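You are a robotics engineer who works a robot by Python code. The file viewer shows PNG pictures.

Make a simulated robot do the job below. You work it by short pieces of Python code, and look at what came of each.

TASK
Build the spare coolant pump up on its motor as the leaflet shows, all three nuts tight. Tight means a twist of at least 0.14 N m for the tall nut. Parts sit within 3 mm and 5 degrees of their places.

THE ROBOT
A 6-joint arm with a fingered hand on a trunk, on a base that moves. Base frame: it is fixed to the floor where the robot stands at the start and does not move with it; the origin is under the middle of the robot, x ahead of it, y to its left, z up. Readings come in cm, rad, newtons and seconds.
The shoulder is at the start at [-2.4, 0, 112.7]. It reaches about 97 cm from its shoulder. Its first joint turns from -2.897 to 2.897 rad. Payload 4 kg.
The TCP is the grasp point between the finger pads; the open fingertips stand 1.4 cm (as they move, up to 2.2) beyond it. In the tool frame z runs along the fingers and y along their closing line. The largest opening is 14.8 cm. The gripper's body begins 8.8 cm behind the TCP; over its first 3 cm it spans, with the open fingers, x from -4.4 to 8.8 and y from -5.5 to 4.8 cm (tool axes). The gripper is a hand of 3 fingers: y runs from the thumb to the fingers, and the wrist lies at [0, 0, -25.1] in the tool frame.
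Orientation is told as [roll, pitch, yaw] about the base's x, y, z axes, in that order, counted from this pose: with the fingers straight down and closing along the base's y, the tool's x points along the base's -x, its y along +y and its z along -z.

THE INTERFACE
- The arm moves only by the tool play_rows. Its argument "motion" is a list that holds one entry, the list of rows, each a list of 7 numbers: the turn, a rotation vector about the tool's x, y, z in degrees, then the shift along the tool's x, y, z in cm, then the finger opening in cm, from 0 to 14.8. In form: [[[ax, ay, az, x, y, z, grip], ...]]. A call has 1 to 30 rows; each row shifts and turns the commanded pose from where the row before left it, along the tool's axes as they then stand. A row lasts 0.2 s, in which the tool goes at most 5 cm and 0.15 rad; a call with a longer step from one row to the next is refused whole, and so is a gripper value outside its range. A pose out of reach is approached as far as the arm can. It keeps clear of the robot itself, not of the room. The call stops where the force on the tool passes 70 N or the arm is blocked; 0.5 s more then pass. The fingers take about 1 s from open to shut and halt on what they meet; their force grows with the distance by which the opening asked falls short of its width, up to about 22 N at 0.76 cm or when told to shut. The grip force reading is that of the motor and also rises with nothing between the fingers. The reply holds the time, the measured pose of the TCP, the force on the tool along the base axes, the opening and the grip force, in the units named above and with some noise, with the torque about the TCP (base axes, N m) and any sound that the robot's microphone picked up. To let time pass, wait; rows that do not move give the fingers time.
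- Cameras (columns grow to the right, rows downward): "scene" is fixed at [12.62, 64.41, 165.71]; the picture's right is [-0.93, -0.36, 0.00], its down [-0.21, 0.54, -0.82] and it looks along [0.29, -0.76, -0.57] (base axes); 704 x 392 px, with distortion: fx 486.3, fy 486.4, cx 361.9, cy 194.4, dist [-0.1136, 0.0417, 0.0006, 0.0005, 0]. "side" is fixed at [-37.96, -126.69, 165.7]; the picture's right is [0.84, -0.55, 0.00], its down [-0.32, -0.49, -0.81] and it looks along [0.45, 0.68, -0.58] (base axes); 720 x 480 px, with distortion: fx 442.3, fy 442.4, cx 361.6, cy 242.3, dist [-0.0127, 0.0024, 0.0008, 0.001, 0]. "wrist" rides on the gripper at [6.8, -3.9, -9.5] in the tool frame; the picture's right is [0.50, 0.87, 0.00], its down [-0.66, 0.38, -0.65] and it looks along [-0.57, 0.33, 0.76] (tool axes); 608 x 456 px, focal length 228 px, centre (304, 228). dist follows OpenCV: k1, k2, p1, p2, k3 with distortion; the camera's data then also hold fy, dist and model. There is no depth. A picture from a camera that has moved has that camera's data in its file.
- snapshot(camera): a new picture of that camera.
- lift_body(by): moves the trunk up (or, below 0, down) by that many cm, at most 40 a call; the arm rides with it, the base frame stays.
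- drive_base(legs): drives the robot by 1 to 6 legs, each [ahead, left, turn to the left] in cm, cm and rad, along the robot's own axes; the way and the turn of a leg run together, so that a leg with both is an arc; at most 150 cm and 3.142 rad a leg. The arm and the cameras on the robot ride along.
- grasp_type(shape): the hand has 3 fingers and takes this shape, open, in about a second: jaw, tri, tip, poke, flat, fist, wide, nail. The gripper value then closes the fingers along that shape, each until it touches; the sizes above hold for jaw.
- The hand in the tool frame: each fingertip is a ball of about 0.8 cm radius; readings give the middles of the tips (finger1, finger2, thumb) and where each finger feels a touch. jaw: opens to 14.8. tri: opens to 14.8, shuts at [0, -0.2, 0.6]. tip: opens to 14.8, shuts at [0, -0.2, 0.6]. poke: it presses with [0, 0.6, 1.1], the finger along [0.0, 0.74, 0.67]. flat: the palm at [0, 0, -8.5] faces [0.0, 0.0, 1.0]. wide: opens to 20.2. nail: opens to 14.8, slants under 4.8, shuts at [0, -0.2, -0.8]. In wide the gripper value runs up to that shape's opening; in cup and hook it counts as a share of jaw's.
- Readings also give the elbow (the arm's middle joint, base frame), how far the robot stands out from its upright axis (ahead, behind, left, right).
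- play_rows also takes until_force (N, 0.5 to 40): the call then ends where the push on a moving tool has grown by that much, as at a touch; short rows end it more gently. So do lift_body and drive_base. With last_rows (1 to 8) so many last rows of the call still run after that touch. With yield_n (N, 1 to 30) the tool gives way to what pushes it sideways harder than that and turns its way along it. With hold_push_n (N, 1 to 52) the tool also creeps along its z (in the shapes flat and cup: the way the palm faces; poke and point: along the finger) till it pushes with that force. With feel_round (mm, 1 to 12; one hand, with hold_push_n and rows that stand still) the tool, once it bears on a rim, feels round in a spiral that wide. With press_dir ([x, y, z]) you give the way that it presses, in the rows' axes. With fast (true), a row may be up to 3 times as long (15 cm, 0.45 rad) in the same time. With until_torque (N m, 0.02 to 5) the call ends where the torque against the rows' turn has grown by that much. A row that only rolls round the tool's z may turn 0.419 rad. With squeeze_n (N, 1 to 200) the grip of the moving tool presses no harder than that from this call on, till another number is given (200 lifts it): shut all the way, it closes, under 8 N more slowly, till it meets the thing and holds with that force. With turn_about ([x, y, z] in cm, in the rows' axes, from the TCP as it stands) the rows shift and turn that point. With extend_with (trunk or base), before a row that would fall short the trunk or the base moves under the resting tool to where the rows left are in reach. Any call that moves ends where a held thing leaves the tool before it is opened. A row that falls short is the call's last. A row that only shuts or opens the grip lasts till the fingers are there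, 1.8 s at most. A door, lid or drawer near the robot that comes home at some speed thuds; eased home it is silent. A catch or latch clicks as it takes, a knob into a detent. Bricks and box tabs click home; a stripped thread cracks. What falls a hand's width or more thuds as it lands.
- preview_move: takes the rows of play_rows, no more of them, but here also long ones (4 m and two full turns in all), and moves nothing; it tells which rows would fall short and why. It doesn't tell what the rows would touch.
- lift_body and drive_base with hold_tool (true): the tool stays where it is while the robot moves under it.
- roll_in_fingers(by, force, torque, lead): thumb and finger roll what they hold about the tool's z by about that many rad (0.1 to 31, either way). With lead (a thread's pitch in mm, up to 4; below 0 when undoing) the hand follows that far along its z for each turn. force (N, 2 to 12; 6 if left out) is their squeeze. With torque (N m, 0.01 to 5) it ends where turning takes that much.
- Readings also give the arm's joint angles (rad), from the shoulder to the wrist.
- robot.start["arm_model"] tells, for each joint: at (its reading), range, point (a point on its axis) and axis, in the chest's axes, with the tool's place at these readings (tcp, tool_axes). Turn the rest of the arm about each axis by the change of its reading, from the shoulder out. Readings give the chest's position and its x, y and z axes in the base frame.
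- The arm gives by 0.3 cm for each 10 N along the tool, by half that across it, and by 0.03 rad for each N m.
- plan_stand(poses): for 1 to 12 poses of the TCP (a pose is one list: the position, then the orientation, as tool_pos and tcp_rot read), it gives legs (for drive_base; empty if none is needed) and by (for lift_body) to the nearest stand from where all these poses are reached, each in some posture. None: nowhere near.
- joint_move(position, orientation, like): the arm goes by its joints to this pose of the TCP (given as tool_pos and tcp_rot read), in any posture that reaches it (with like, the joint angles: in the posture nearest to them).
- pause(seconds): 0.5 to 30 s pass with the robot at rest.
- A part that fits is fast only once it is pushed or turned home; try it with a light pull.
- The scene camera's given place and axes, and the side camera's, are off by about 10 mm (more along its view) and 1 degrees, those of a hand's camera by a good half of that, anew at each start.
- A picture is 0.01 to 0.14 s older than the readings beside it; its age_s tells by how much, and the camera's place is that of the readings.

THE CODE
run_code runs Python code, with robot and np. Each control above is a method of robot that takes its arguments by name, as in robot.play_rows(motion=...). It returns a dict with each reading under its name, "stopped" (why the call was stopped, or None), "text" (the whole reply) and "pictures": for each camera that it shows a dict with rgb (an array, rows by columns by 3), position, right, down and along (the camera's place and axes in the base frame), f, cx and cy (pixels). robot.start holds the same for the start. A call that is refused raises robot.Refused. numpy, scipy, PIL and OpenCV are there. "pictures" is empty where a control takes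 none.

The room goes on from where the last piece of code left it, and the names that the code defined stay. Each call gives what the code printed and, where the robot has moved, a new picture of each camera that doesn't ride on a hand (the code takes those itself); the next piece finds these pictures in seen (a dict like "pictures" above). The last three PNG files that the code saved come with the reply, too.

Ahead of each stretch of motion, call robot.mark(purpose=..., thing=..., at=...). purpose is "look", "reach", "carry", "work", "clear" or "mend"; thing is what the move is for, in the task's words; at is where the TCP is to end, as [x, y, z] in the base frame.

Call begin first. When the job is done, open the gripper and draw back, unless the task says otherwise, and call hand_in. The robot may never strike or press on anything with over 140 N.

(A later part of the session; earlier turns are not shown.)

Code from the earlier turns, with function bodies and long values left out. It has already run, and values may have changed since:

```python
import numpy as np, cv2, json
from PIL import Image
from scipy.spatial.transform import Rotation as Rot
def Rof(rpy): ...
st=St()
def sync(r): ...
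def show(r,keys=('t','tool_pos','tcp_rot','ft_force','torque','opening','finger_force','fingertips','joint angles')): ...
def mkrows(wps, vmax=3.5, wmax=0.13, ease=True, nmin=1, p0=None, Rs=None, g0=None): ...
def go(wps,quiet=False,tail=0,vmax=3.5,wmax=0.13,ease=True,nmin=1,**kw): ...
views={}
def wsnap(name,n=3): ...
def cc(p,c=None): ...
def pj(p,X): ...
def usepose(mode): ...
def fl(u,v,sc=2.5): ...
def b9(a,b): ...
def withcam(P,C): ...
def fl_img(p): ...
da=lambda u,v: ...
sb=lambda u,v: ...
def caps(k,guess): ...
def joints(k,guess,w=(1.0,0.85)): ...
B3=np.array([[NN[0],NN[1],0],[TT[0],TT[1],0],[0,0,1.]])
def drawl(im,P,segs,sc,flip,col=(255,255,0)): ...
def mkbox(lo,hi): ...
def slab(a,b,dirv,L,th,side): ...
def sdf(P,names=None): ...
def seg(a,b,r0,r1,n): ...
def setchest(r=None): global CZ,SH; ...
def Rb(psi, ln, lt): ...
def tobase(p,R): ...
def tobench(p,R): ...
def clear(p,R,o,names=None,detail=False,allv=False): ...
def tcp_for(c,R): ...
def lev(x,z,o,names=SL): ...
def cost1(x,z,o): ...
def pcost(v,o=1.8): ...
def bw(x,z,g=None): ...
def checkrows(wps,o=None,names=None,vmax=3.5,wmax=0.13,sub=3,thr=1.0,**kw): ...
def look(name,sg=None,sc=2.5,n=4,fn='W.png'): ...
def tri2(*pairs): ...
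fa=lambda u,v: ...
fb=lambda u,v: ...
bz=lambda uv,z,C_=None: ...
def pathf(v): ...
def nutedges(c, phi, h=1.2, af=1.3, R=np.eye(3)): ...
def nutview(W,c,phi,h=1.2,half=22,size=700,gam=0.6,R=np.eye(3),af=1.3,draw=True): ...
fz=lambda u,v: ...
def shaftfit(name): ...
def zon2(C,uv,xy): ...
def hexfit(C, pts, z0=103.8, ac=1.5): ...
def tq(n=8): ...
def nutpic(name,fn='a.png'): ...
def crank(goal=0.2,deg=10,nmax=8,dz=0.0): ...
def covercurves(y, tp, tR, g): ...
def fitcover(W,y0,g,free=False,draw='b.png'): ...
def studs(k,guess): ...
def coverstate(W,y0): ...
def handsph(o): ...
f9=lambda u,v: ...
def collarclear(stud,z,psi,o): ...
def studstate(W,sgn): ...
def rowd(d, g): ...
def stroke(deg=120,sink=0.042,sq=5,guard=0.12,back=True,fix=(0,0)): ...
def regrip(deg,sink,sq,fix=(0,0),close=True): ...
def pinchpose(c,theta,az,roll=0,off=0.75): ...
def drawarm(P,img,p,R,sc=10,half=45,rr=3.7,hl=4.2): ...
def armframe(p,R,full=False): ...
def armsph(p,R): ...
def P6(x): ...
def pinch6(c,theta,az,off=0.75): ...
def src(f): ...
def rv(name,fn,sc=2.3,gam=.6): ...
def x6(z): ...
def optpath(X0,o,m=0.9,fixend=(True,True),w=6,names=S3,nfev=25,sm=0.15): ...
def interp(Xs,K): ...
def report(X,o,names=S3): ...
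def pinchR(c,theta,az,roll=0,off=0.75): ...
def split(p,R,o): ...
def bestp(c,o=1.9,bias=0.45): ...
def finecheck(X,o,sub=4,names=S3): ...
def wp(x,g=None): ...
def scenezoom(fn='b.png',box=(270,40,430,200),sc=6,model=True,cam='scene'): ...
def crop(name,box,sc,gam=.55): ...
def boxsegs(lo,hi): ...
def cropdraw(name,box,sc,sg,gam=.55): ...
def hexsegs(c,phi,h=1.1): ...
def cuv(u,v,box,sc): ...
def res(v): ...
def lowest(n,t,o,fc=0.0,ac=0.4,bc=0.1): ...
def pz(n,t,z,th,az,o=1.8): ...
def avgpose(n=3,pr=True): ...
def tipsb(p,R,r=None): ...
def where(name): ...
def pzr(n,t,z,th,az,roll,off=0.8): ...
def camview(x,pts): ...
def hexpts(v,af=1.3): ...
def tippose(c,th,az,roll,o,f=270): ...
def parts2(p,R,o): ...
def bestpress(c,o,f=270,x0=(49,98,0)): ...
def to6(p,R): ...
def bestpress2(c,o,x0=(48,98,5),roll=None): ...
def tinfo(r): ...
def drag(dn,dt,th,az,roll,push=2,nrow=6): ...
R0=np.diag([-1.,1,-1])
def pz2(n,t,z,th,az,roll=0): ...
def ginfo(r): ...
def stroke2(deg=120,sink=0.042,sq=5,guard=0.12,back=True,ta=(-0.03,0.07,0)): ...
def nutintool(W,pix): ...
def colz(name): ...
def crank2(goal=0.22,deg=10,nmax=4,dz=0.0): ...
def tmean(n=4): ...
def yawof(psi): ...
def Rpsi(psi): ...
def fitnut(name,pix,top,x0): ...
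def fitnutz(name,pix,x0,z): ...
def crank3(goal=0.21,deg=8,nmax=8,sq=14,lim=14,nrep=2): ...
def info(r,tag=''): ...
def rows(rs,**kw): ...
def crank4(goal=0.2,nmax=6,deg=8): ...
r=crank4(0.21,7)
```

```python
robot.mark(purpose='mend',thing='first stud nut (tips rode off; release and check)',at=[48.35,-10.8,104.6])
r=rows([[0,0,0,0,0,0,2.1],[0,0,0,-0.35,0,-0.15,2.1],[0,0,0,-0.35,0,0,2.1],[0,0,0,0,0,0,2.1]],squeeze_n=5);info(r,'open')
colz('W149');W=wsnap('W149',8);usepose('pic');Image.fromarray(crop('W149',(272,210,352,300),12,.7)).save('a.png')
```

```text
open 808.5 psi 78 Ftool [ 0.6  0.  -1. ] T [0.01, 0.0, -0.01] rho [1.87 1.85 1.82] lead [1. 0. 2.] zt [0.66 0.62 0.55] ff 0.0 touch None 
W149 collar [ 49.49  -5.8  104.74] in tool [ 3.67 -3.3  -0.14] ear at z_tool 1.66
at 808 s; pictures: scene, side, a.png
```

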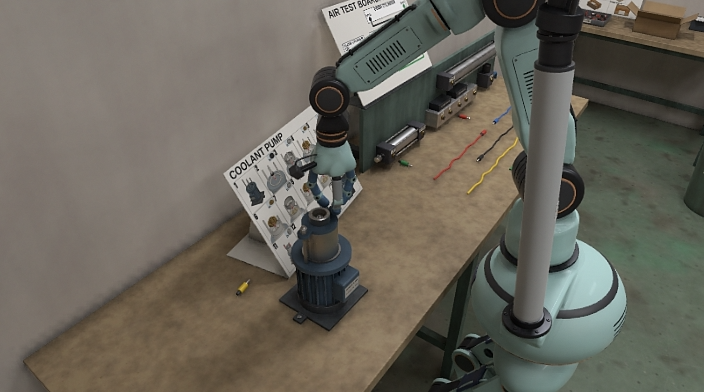

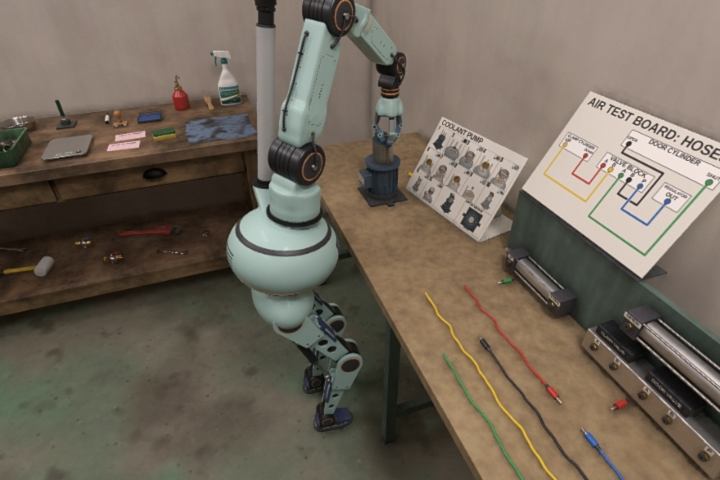

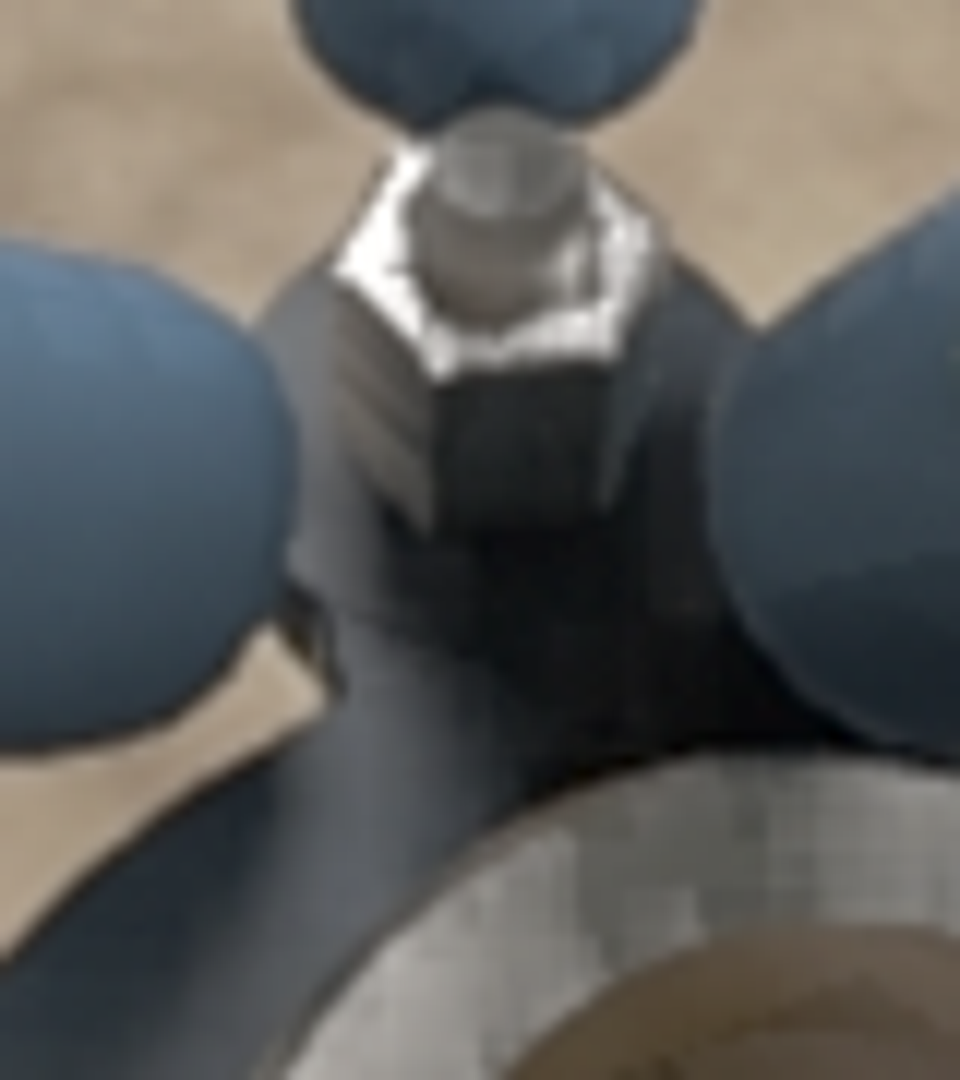

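```python
fitnut('W145',[(318,245),(408,362),(598,360),(680,248),(592,122),(408,122)],(505,155),[49.6,0.7,104.05])
fitnut('W147',[(325,245),(448,358),(635,325),(670,200),None,(385,135)],(505,140),[49.6,0.7,104.05])
fitnut('W149',[(330,268),(438,382),(615,358),(668,240),None,(398,145)],(508,162),[49.6,0.7,104.05])
for k in ('W98','W99','W100','W97','W96'): print(k,views[k]['tp'],round(np.degrees(Rot.from_matrix(views[k]['tR']@R0).as_euler('xyz')[2])+223.2,1))
Image.fromarray(np.hstack([crop(k,(272,210,352,290),5,.7) for k in ('W77','W78','W99')])).save('a.png')
```

```text
W145 nut top base [ 48.42 -10.58 104.1 ] corner az 57.8 res 0.53 stud out [0.52] [0.1 0. ] in tool [ 0.13 -0.07  0.19]
W147 nut top base [ 48.49 -10.84 104.03] corner az 8.3 res 0.65 stud out [0.53] [-0.1 -0. ] in tool [-0.11  0.05  0.41]
W149 nut top base [ 48.24 -10.78 103.9 ] corner az 55.2 res 0.41 stud out [0.59] [0.2 0. ] in tool [-0.19  0.09  0.69]
W98 [ 48.3  -10.75 104.44] 64.0
W99 [ 48.34 -10.71 104.43] 354.2
W100 [ 48.23 -10.9  104.46] 114.3
W97 [ 48.4  -10.6  104.48] 114.0
W96 [ 48.41 -10.6  104.65] 350.2
at 808 s; pictures: a.png
```

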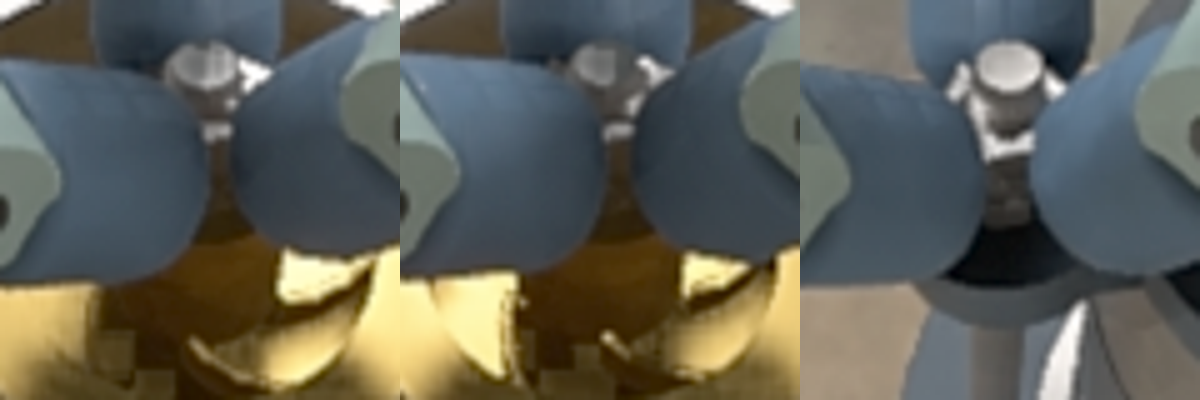

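```python
robot.mark(purpose='work',thing='first stud nut (tighten, proof turn)',at=[48.35,-10.8,104.4])
r=rows([[0,0,3,-0.04,0.03,0.08,2.1],[0,0,2.5,-0.02,0,0.07,2.1],[0,0,0,0,0,0,0],[0,0,0,0,0,0,0],[0,0,0,0,0,0,0]],squeeze_n=4);info(r,'4N');colz('W150')
r=rows([[0,0,0,0.06,0,0.03,0]]*2+[[0,0,0,0,0,0,0]]*2,squeeze_n=200);info(r,'full');colz('W151')
```

```text
4N 810.3 psi 73 Ftool [-0.7 -0.3  0.1] T [0.0, 0.02, 0.02] rho [0.94 1.01 0.89] lead [ 1. -4. -1.] zt [0.52 0.6  0.63] ff 2.9 touch [[0.49, 0.41, 0.53], [-0.74, 0.34, 0.61], [0.1, -0.54, 0.61]] 
W150 collar [ 49.65  -5.93 104.72] in tool [ 3.43 -3.6  -0.28] ear at z_tool 1.52
full 811.3 psi 73 Ftool [-2.8 -0.2 -0.3] T [-0.03, -0.05, 0.1] rho [0.85 0.9  0.83] lead [-6. -7.  1.] zt [0.45 0.54 0.43] ff 21.6 touch [[0.57, 0.54, 1.03], [-0.69, 0.23, 0.8], [-0.01, -0.68, 0.45]] 
W151 collar [ 49.65  -5.94 104.71] in tool [ 3.42 -3.59 -0.3 ] ear at z_tool 1.5
at 811 s; pictures: scene, side
```

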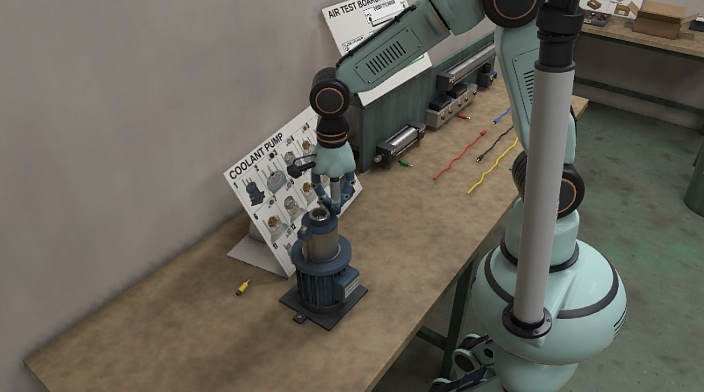

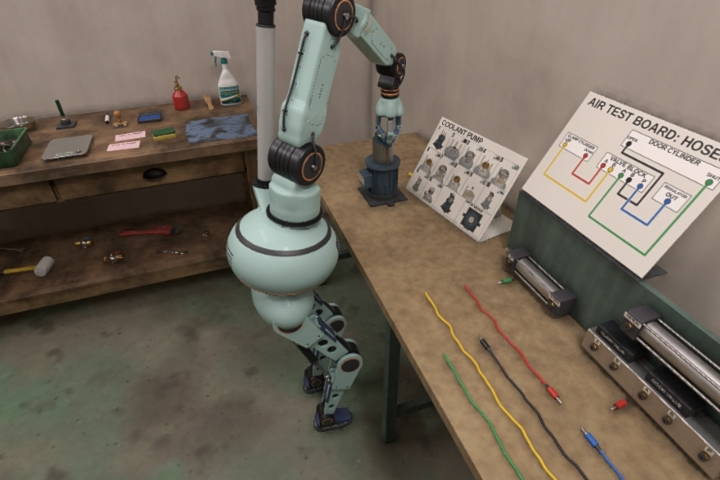

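```python
r=robot.pause(seconds=0.5);print(r['text']);info(r)
W=wsnap('W152',4)
Image.fromarray(crop('W152',(254,150,354,250),10)).save('a.png')
import inspect
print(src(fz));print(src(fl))
```

```text
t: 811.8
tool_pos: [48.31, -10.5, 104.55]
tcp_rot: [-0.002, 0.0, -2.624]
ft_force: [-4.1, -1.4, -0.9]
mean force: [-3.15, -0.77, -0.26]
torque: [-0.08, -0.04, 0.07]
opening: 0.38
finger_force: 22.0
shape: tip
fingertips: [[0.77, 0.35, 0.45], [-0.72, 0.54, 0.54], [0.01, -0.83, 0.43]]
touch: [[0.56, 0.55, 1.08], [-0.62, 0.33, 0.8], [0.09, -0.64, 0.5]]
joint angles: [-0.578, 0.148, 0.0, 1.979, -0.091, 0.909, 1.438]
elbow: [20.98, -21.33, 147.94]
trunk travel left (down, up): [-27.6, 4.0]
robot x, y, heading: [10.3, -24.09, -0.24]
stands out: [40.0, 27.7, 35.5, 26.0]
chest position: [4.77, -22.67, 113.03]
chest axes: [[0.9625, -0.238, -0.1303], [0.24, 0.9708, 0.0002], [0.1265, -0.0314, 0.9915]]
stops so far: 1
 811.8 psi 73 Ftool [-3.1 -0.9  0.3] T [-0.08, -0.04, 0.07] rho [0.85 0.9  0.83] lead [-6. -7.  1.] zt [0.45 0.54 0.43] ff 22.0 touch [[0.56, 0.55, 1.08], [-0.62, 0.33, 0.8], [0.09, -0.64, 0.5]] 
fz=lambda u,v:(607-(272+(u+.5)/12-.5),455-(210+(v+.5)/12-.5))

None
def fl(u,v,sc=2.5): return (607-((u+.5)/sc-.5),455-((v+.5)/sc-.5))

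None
at 812 s; pictures: scene, side, a.png
```

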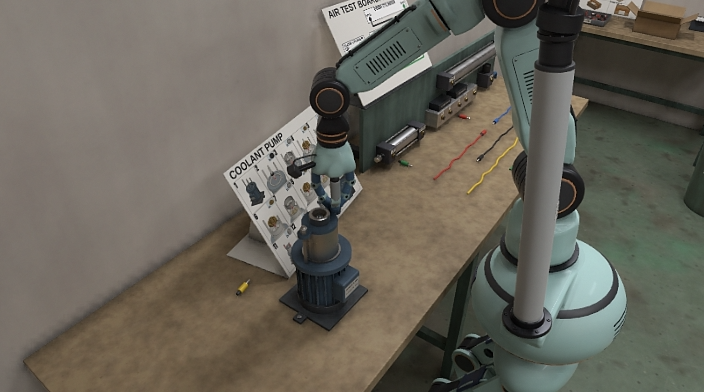

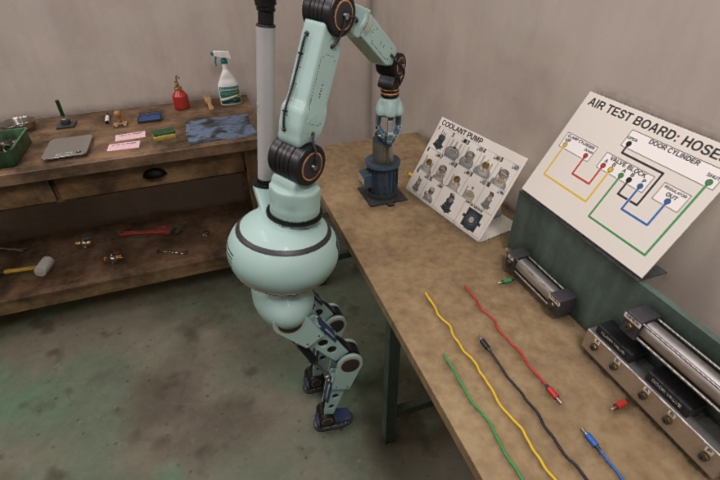

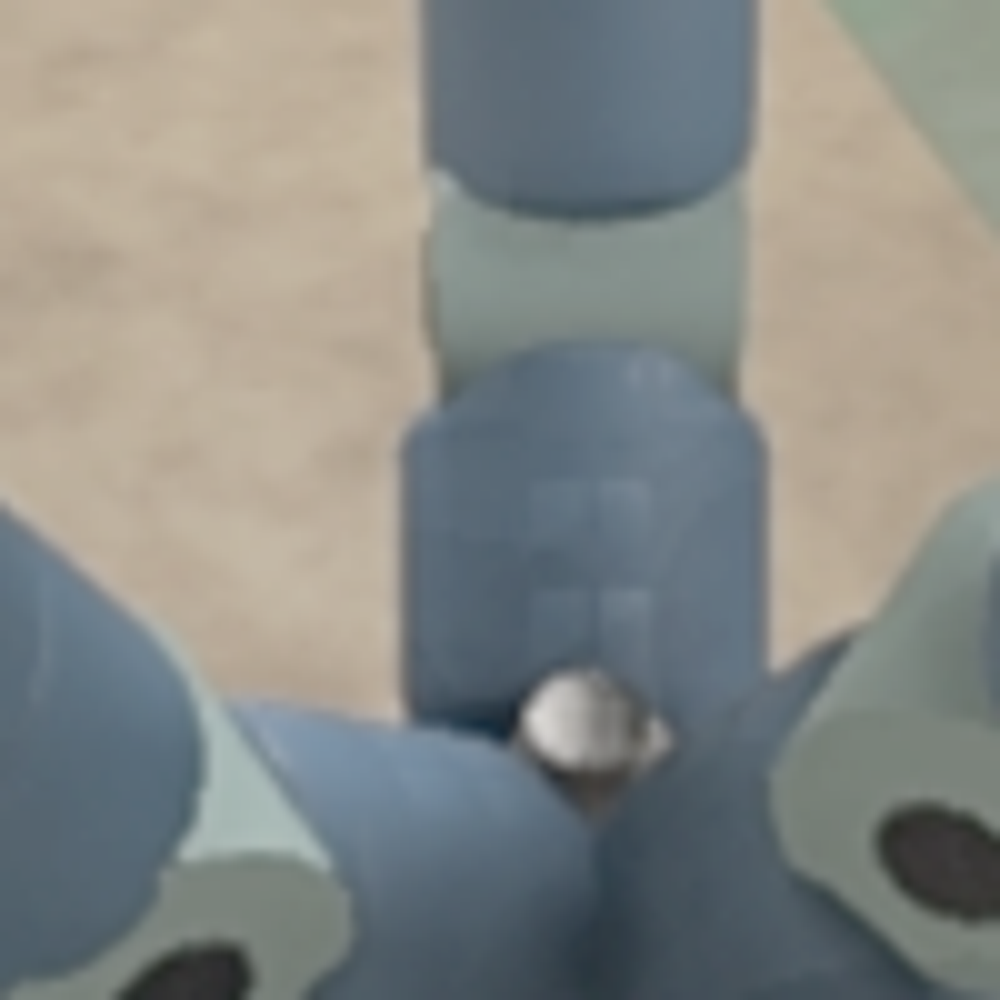

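```python
r=rows([[0,0,2,0,0,0,0]]*2+[[0]*7]*2,squeeze_n=200);info(r)
```

```text
812.7 psi 69 Ftool [-5.1 -0.6 -1.2] T [-0.02, -0.08, 0.13] rho [0.87 0.96 0.83] lead [-1. -7.  1.] zt [0.6  0.42 0.43] ff 22.3 touch [[0.54, 0.54, 1.04], [-0.65, 0.34, 0.85], [0.0, -0.59, 0.43]]
at 813 s; pictures: scene, side
```

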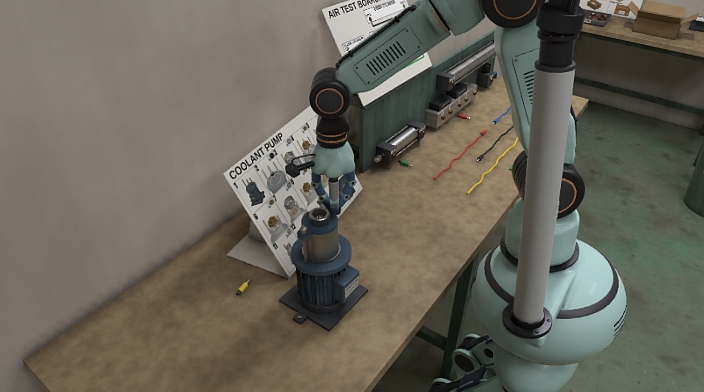

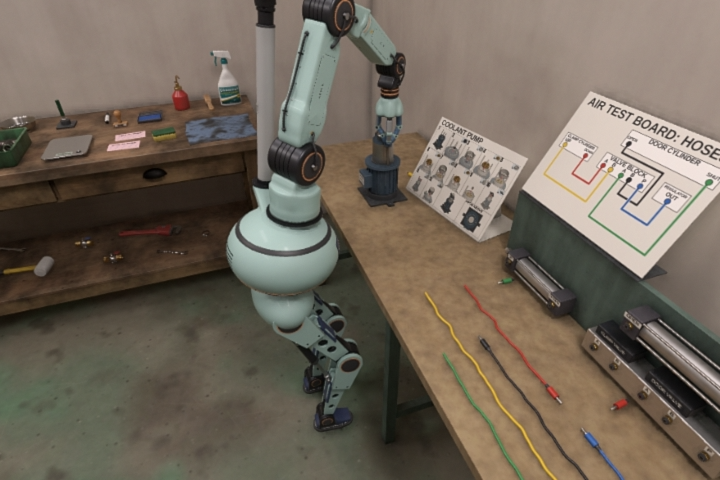

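```python
r=rows([[0,0,1.5,0,0,0,0]]*2+[[0]*7]*2,squeeze_n=200);info(r)
```

```text
813.6 psi 66 Ftool [-3.2 -0.6  0.1] T [-0.04, -0.08, 0.16] rho [0.87 0.96 0.83] lead [-1. -7.  1.] zt [0.6  0.42 0.43] ff 21.8 touch [[0.48, 0.52, 1.15], [-0.69, 0.42, 0.91], [0.07, -0.56, 0.55]]
at 814 s; pictures: scene, side
```

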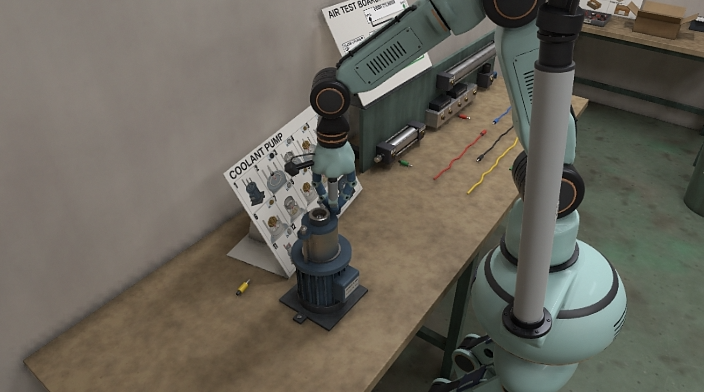

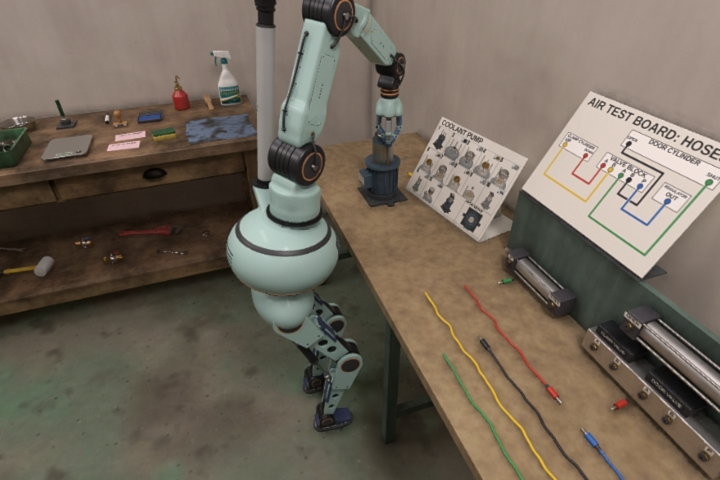

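```python
r=rows([[0,0,1.5,0.02,0,0,0]]*2+[[0]*7]*2,squeeze_n=200);info(r)
```

```text
814.6 psi 63 Ftool [-4.1 -0.  -0.2] T [-0.08, -0.1, 0.2] rho [0.87 0.95 0.83] lead [-1. -6.  1.] zt [0.6  0.6  0.43] ff 22.4 touch [[0.64, 0.5, 1.25], [-0.71, 0.4, 0.89], [0.07, -0.6, 0.51]]
at 815 s; pictures: scene, side
```

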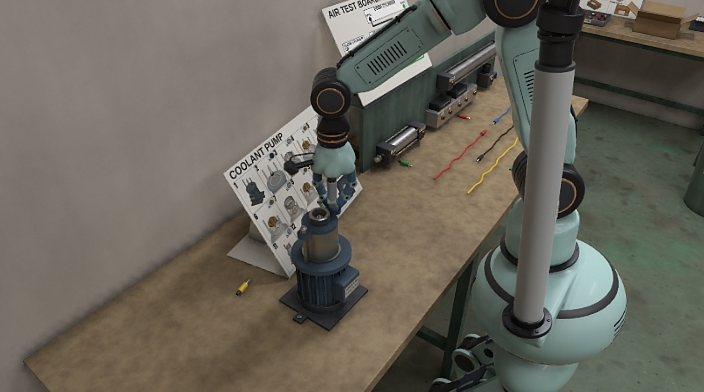

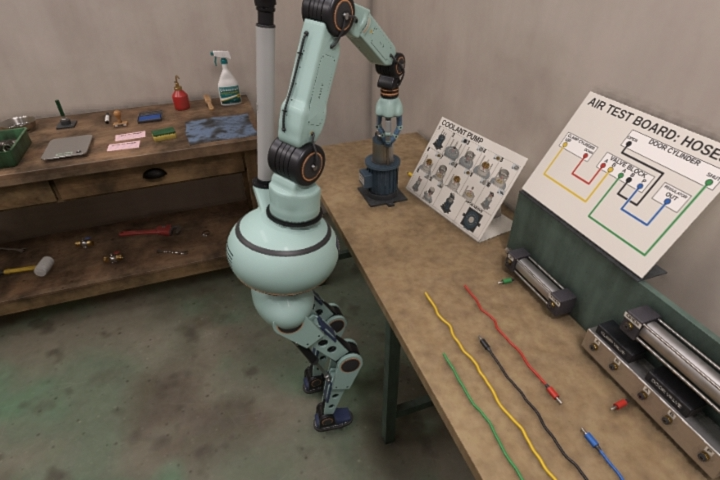

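```python
robot.mark(purpose='clear',thing='first stud nut',at=[48.4,-10.7,104.7])
r=rows([[0,0,0,0,0,0,2.1]]+[[0,0,0,-0.05,0,-0.15,2.1]],squeeze_n=5);info(r)
W=wsnap('W153',4)
def fzcrop(name): return crop(name,(272,210,342,270),12)
Image.fromarray(fzcrop('W153')).save('a.png')
```

```text
817.0 psi 63 Ftool [ 0.1 -0.9 -0.2] T [0.0, -0.05, -0.03] rho [1.86 1.9  1.92] lead [ 2. -2.  1.] zt [0.64 0.63 0.56] ff 0.1 touch None
at 817 s; pictures: scene, side, a.png
```

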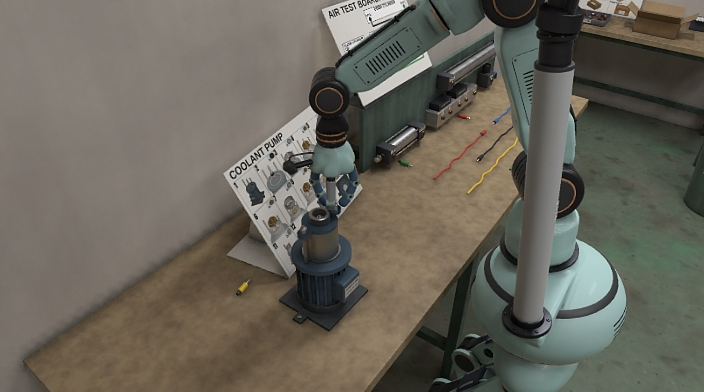

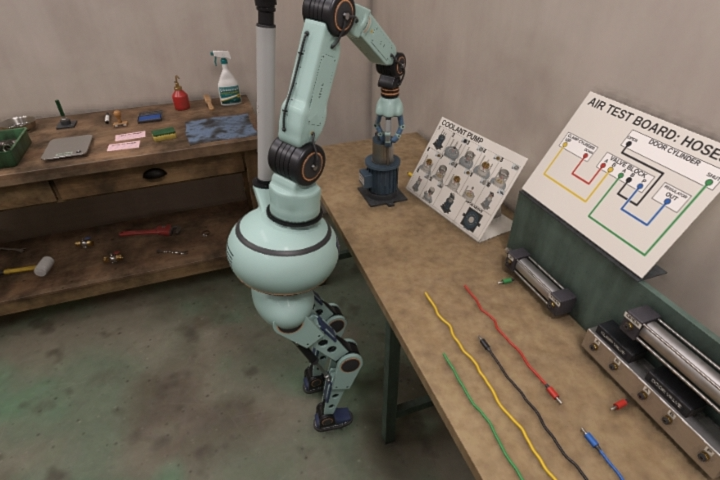

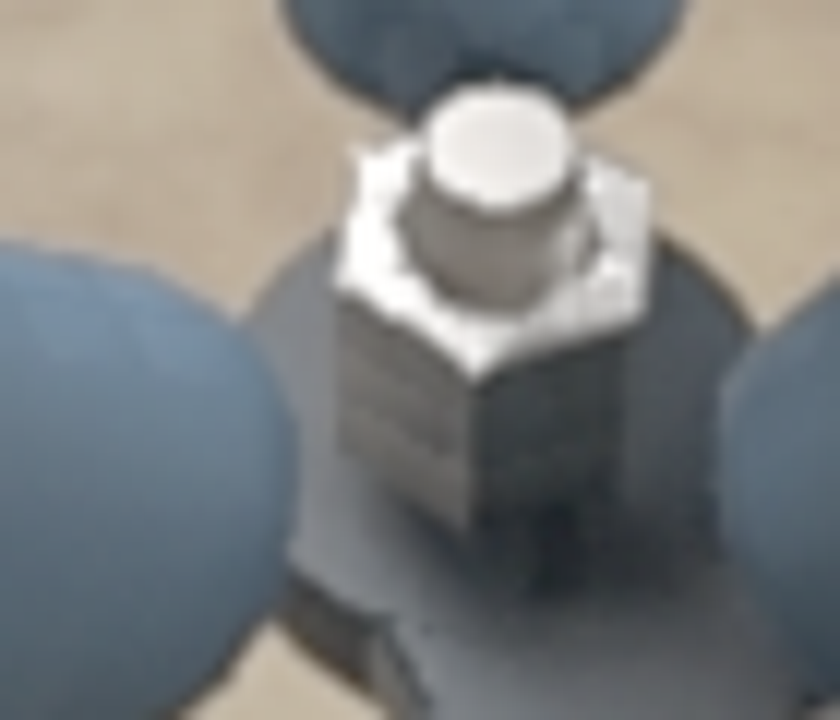

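```python
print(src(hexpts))
xb=B3@np.array([48.4,-10.8,104.08])
for order in (1,-1):
    P=[(475,378),(335,285),(355,150),None,(650,182),(645,318)][::order]
    try: cbB,azB=fitnut('W153',P,(498,143),xb)
    except Exception as e: print(e)
```

```text
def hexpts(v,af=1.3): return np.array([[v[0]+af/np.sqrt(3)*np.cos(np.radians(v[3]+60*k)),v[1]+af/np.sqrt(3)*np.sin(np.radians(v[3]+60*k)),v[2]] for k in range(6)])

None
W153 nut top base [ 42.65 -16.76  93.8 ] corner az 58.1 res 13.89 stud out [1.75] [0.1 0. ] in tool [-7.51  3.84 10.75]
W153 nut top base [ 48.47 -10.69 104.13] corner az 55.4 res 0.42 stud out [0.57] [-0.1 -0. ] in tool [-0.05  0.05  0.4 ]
at 817 s; pictures: none, as the robot has not moved
```

```python
def Rp(psi): return B3.T@Rb(psi,0,0)
robot.mark(purpose='reach',thing='second stud nut',at=[50.75,-1.0,104.5])
p0=st.p.copy()
wps=[(p0+[0,0,2.0],Rp(64),2.1),(np.array([48.7,-9.5,107.6]),Rp(85),2.1),(np.array([49.6,-5.9,107.9]),Rp(152),2.1),(np.array([50.5,-2.0,107.6]),Rp(222),2.1),(np.array([50.75,-1.0,106.6]),Rp(241),2.1),(np.array([50.75,-1.0,105.2]),Rp(242),2.1)]
rs,_,_,_=mkrows(wps,2.0,0.13);print(len(rs))
pv=robot.preview_move(motion=[rs[:30]]);print(pv['text'][:300])
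r=go(wps,vmax=2.0,tail=1)
W=wsnap('W154',4);usepose('pic')
Image.fromarray(fzcrop('W154')).save('a.png')
```

```text
27
every row is in reach
fingertips at the last pose, as now bent (base frame): [[48.8, -0.6, 104.7], [51.9, 0.5, 104.7], [51.3, -2.8, 104.7]]
stopped: None | t=823.0 tool_pos=[50.74, -0.91, 105.34] tcp_rot=[0.001, 0.0, 0.331] ft_force=[-1.0, -0.5, 0.6] torque=[-0.01, 0.0, -0.04] opening=2.26 finger_force=0.1 fingertips=[[1.58, 0.98, 0.64], [-1.61, 1.0, 0.63], [0.02, -1.92, 0.56]] joint angles=[-0.759, 0.283, 0.0, 1.768, -0.108, 0.997, -1.33]
    ["joints allow a turn about the tool's z of: [4.189, -1.571]", 'stops so far: 1']
at 823 s; pictures: scene, side, a.png
```

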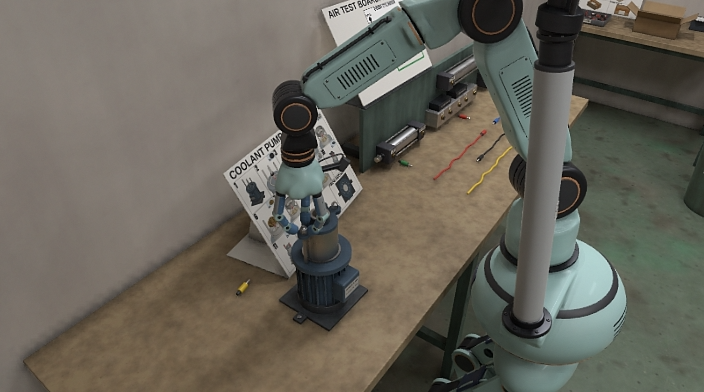

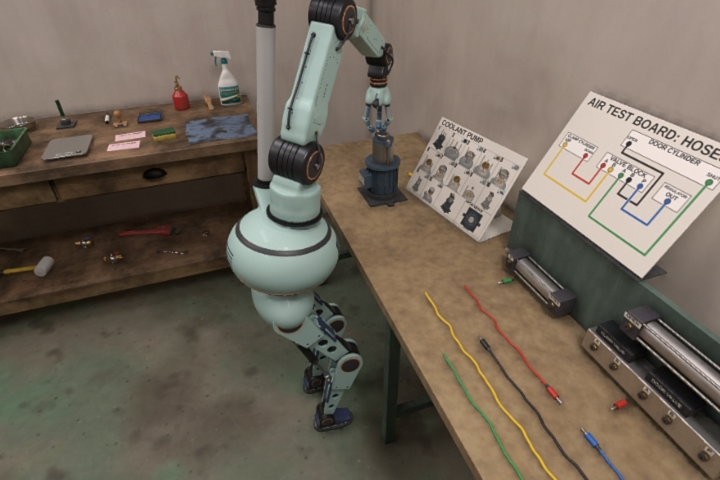

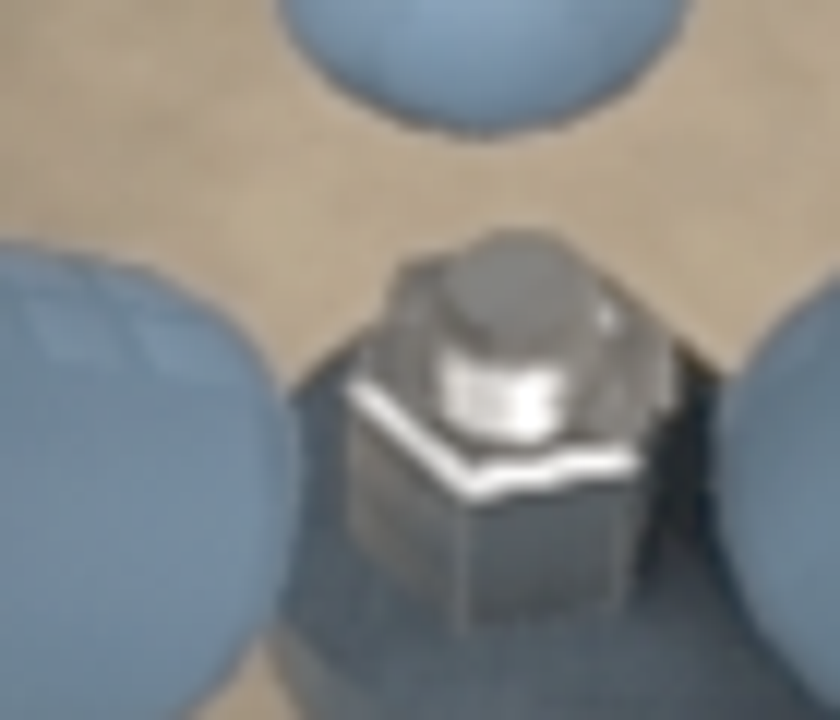

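```python
xa=B3@np.array([50.8,-1.08,104.08])
for order in (1,-1):
    P=[(462,497),(346,392),(400,264),None,(677,345),(640,468)][::order]
    try: cbA,azA=fitnut('W154',P,(520,287),xa)
    except Exception as e: print(e)
q=colz('W155')
print(st.p)
```

```text
W154 nut top base [56.99  5.27 92.04] corner az 55.9 res 13.7 stud out [1.82] [0.8 0. ] in tool [-7.92  3.85 13.2 ]
W154 nut top base [ 50.76  -1.04 104.15] corner az 43.6 res 0.52 stud out [0.54] [0.1 0. ] in tool [ 0.04 -0.12  1.11]
W155 collar [ 49.66  -5.81 104.75] in tool [ 2.63 -4.27  0.51] ear at z_tool 2.31
[ 50.75  -1.   105.2 ]
at 823 s; pictures: none, as the robot has not moved
```

```python
r=go([(st.p+st.R@np.array([0.03,-0.1,0.78]),Rp(241),2.1)],vmax=0.5,tail=1,quiet=True);info(r)
q=colz('W156')
r=rows([[0,0,0,0,0,0,0]],squeeze_n=4);info(r)
r=robot.pause(seconds=0.5);info(r)
```

```text
824.0 psi 241 Ftool [-0.6 -0.6 -0.4] T [-0.02, 0.0, -0.03] rho [1.86 1.9  1.92] lead [ 2. -2.  1.] zt [0.64 0.63 0.56] ff 0.1 touch None 
W156 collar [ 49.62  -5.9  104.77] in tool [ 2.52 -4.16 -0.3 ] ear at z_tool 1.5
 825.3 psi 241 Ftool [-0.3  0.7 -1.1] T [0.02, -0.03, -0.01] rho [0.92 1.16 0.85] lead [-3. -5.  2.] zt [0.7  0.63 0.56] ff 3.0 touch [[0.48, 0.26, 0.53], [-0.7, 0.42, 0.61], [0.1, -0.66, 0.54]] 
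 825.8 psi 241 Ftool [-0.3  1.7 -1.1] T [-0.02, -0.03, 0.04] rho [0.92 1.16 0.85] lead [-3. -5.  2.] zt [0.7  0.63 0.56] ff 2.8 touch [[0.57, 0.29, 0.58], [-0.69, 0.4, 0.62], [0.09, -0.62, 0.52]]
at 826 s; pictures: scene, side
```

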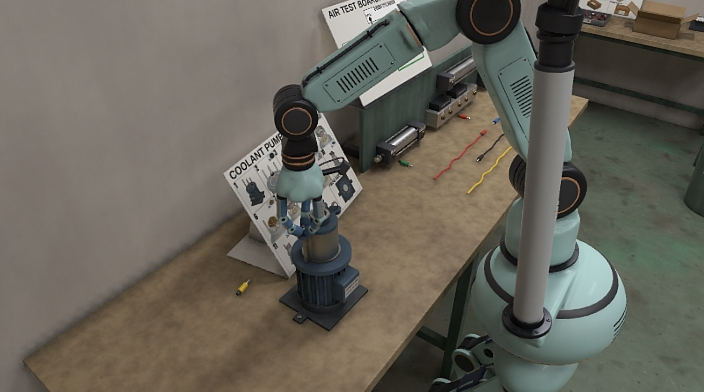

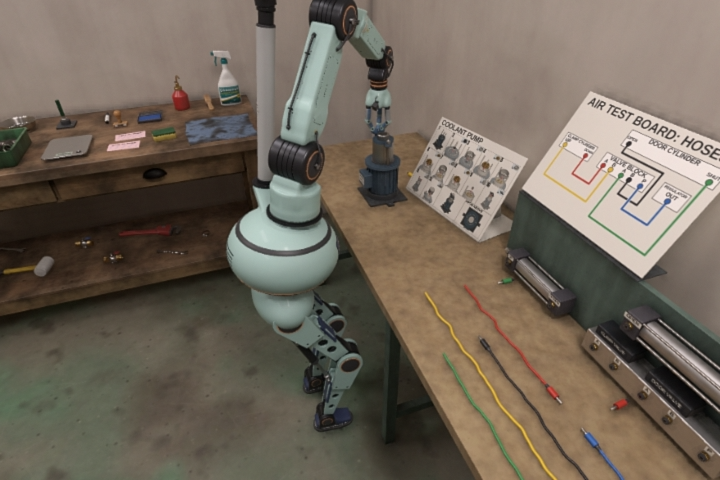

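```python
robot.mark(purpose='work',thing='second stud nut',at=[50.75,-1.05,104.45])
r=rows([[0,0,0,0.05,0.02,0.03,0]]*2+[[0]*7]*2,squeeze_n=200);info(r)
```

```text
826.9 psi 241 Ftool [-2.1  0.2 -2.2] T [0.02, 0.04, -0.07] rho [0.65 1.04 0.72] lead [-28. -27.   2.] zt [0.52 0.52 0.43] ff 21.8 touch [[0.68, -0.07, 0.61], [-0.52, 0.71, 0.59], [0.02, -0.55, 0.42]]
at 827 s; pictures: scene, side
```

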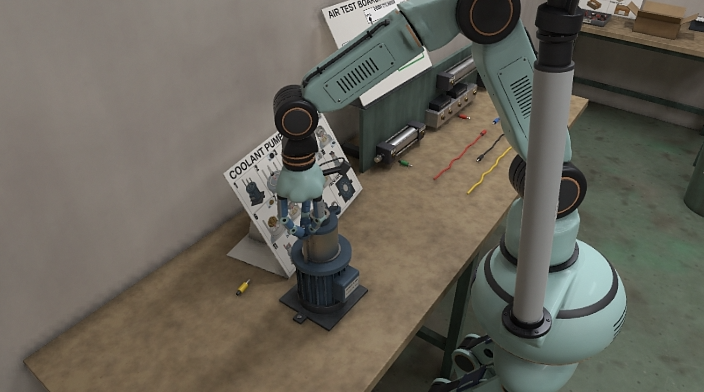

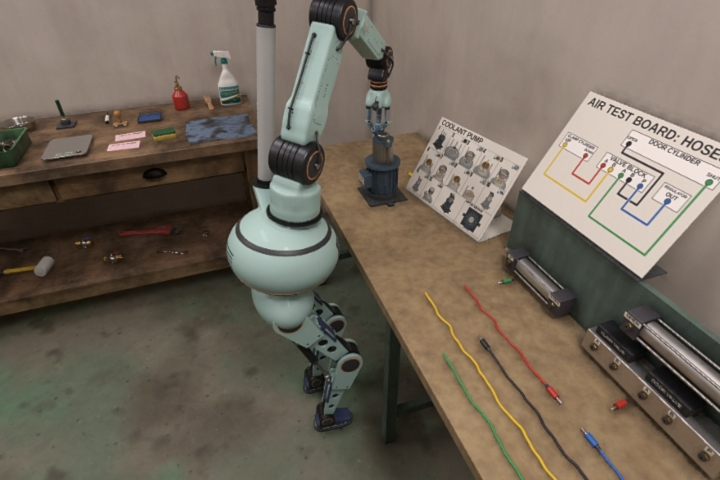

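```python
robot.mark(purpose='mend',thing='second stud nut',at=[50.75,-1.05,104.45])
r=rows([[0,0,0,0,0,0,2.1]],squeeze_n=4);info(r)
W=wsnap('W157',4);usepose('pic')
Image.fromarray(fzcrop('W157')).save('a.png')
q=colz('W158')
```

```text
828.4 psi 241 Ftool [-0.2 -0.3 -1.1] T [-0.05, 0.03, 0.03] rho [1.89 1.75 1.81] lead [ 1. -1.  0.] zt [0.58 0.48 0.69] ff 0.0 touch None 
W158 collar [ 49.79  -5.91 104.8 ] in tool [ 2.4  -4.22 -0.29] ear at z_tool 1.51
at 834 s; pictures: scene, side, a.png
```

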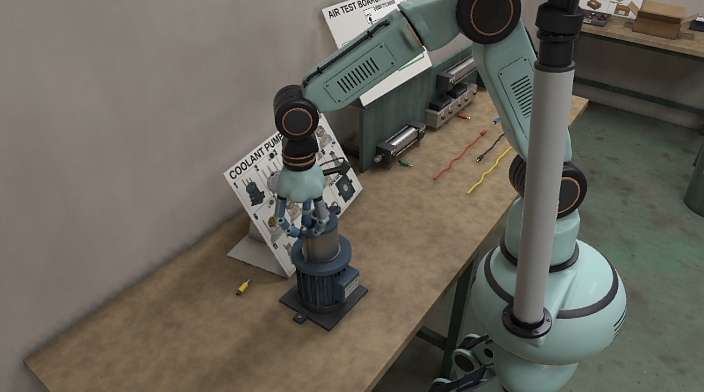

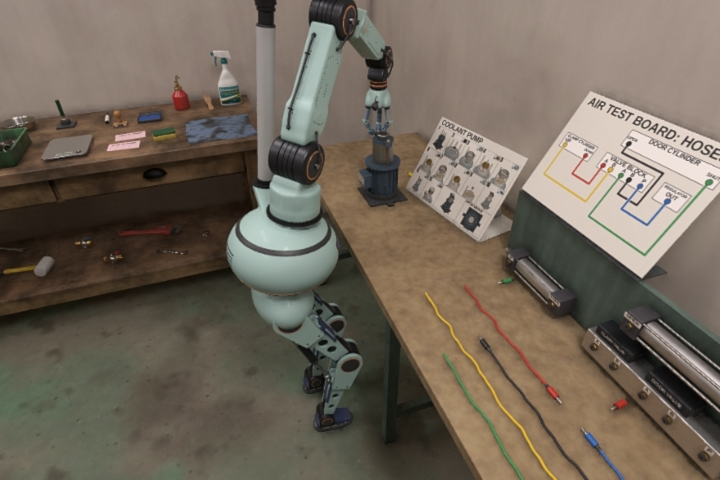

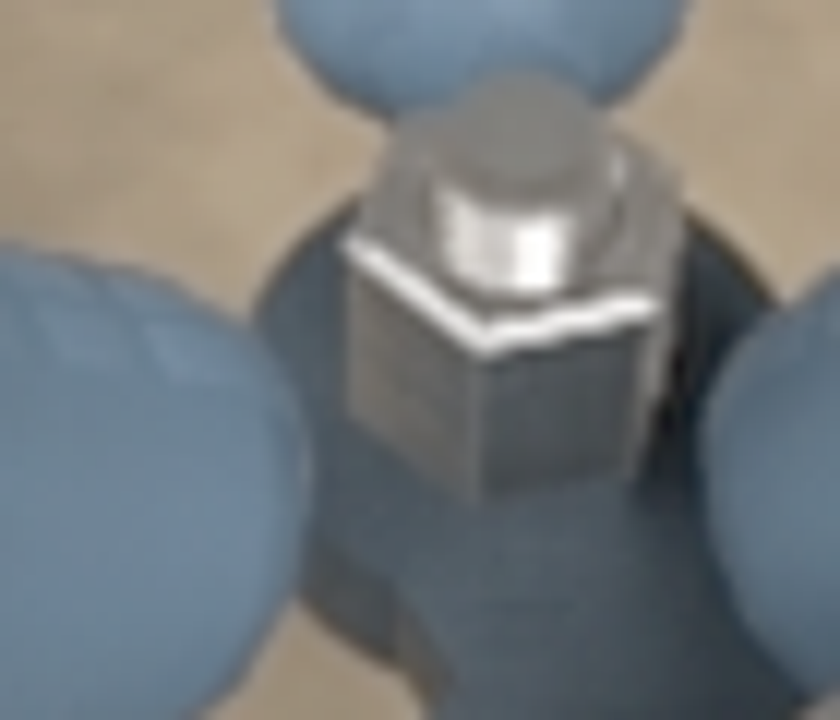

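```python
P=[(482,357),(343,246),(405,120),None,(683,182),(660,310)][::-1]
cbA,azA=fitnut('W157',P,(527,122),xa)
# overlay
W=views['W157'];C=cc(W);v=[*(B3@cbA),azA]
im=fzcrop('W157').copy()
uv=pj(C,hexpts(v)@B3)[0]
for u_,v_ in uv:
    x=((607-u_)-272+.5)*12-.5;y=((455-v_)-210+.5)*12-.5;cv2.circle(im,(int(x),int(y)),5,(255,0,0),-1)
Image.fromarray(im).save('a.png')
```

```text
W157 nut top base [ 50.92  -1.14 104.17] corner az 46.0 res 0.68 stud out [0.58] [-0. -0.] in tool [-0.14 -0.03  0.32]
at 834 s; pictures: a.png
```

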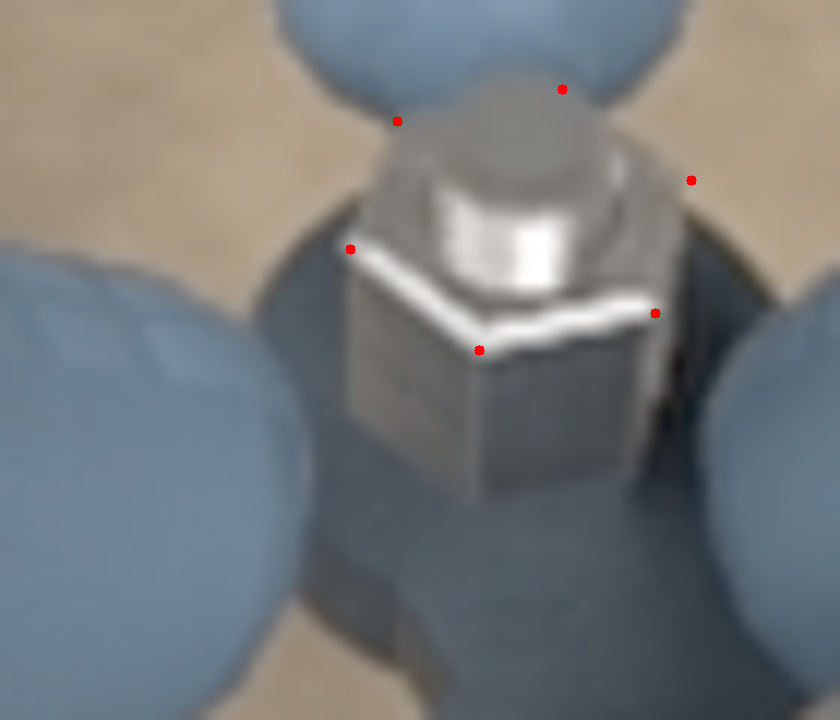

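```python
r=rows([[0,0,-0.5,-0.11,0.0,0,2.1]]*2+[[0,0,0,0,0,0,0]],squeeze_n=4);info(r)
r=robot.pause(seconds=0.5);info(r)
```

```text
838.6 psi 242 Ftool [-1.  -1.8 -3.2] T [-0.06, 0.02, 0.02] rho [1.2  1.15 0.82] lead [-2. -1. -1.] zt [0.61 0.65 0.56] ff 4.2 touch [[0.51, 0.44, 0.68], [-0.68, 0.3, 0.59], [0.09, -0.63, 0.63]] 
 839.5 psi 242 Ftool [-0.1 -1.5 -5.3] T [0.0, -0.03, 0.02] rho [0.9  1.02 0.82] lead [-6.  3. -1.] zt [0.5  0.52 0.56] ff 4.4 touch [[0.54, 0.26, 0.53], [-0.64, 0.4, 0.54], [-0.02, -0.59, 0.61]]
at 839 s; pictures: scene, side
```

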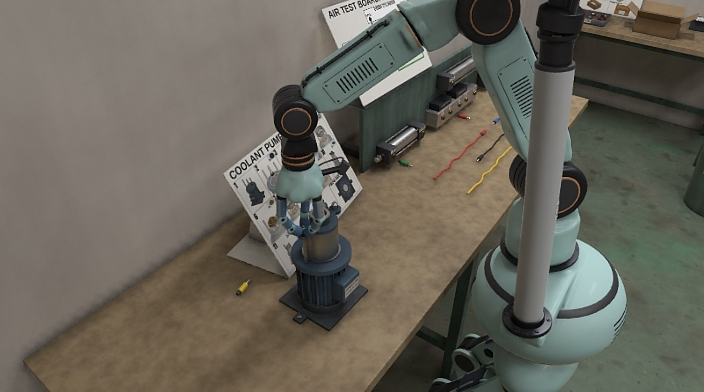

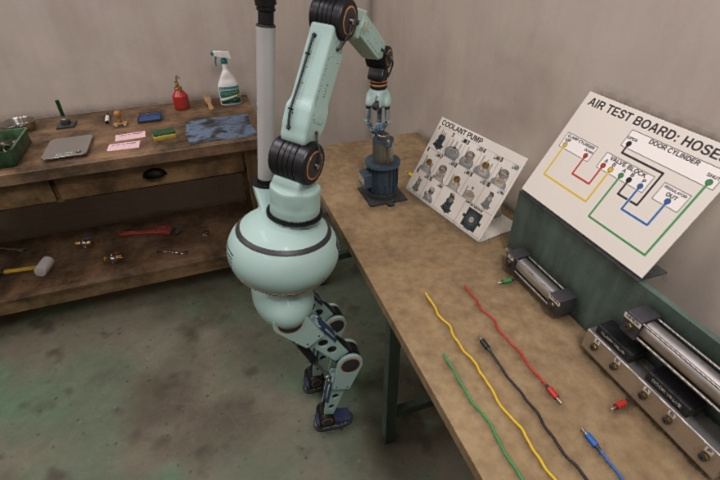

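```python
robot.mark(purpose='work',thing='second stud nut',at=[50.75,-1.05,104.45])
r=rows([[0,0,0,0.05,0.0,0.0,0]]*2+[[0]*7]*2,squeeze_n=200);info(r)
```

```text
840.5 psi 242 Ftool [-1.3 -0.5 -2.3] T [0.08, -0.02, 0.07] rho [0.82 0.95 0.87] lead [-1. -5. -3.] zt [0.44 0.46 0.57] ff 21.8 touch [[0.39, 0.51, 0.9], [-0.69, 0.2, 1.07], [-0.02, -0.55, 0.5]]
at 841 s; pictures: scene, side
```

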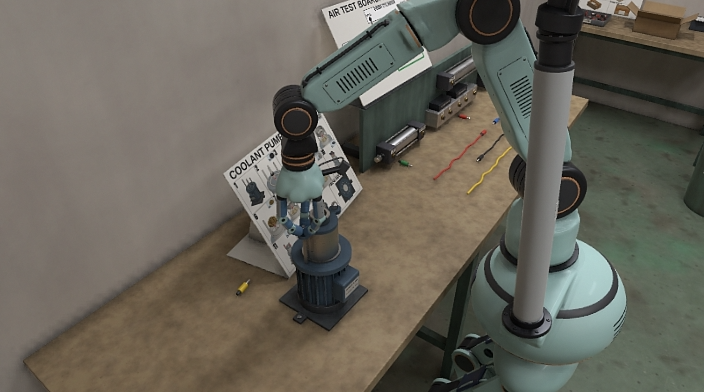

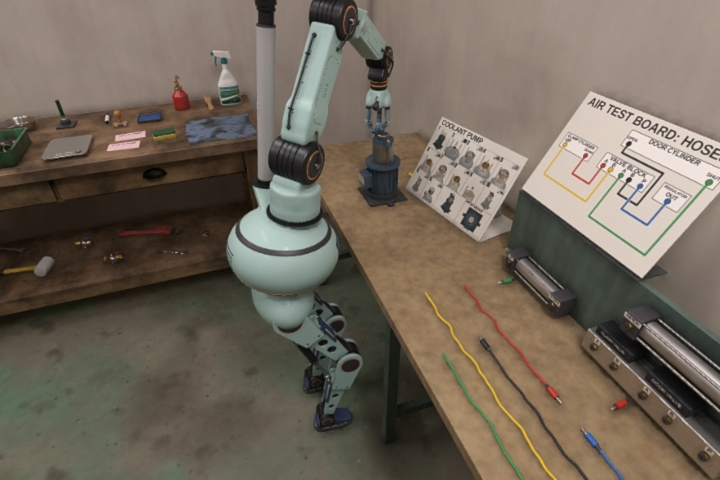

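```python
r=rows([[0,0,1.75,0.01,0,0,0]]*4+[[0]*7]*2,squeeze_n=200);info(r)
```

```text
841.9 psi 235 Ftool [-3.   0.8 -3. ] T [0.16, 0.01, 0.17] rho [0.86 0.96 0.87] lead [ -4. -12.  -3.] zt [0.48 0.53 0.57] ff 22.4 touch [[0.57, 0.5, 1.07], [-0.7, 0.17, 1.11], [-0.02, -0.58, 0.46]]
at 842 s; pictures: scene, side
```

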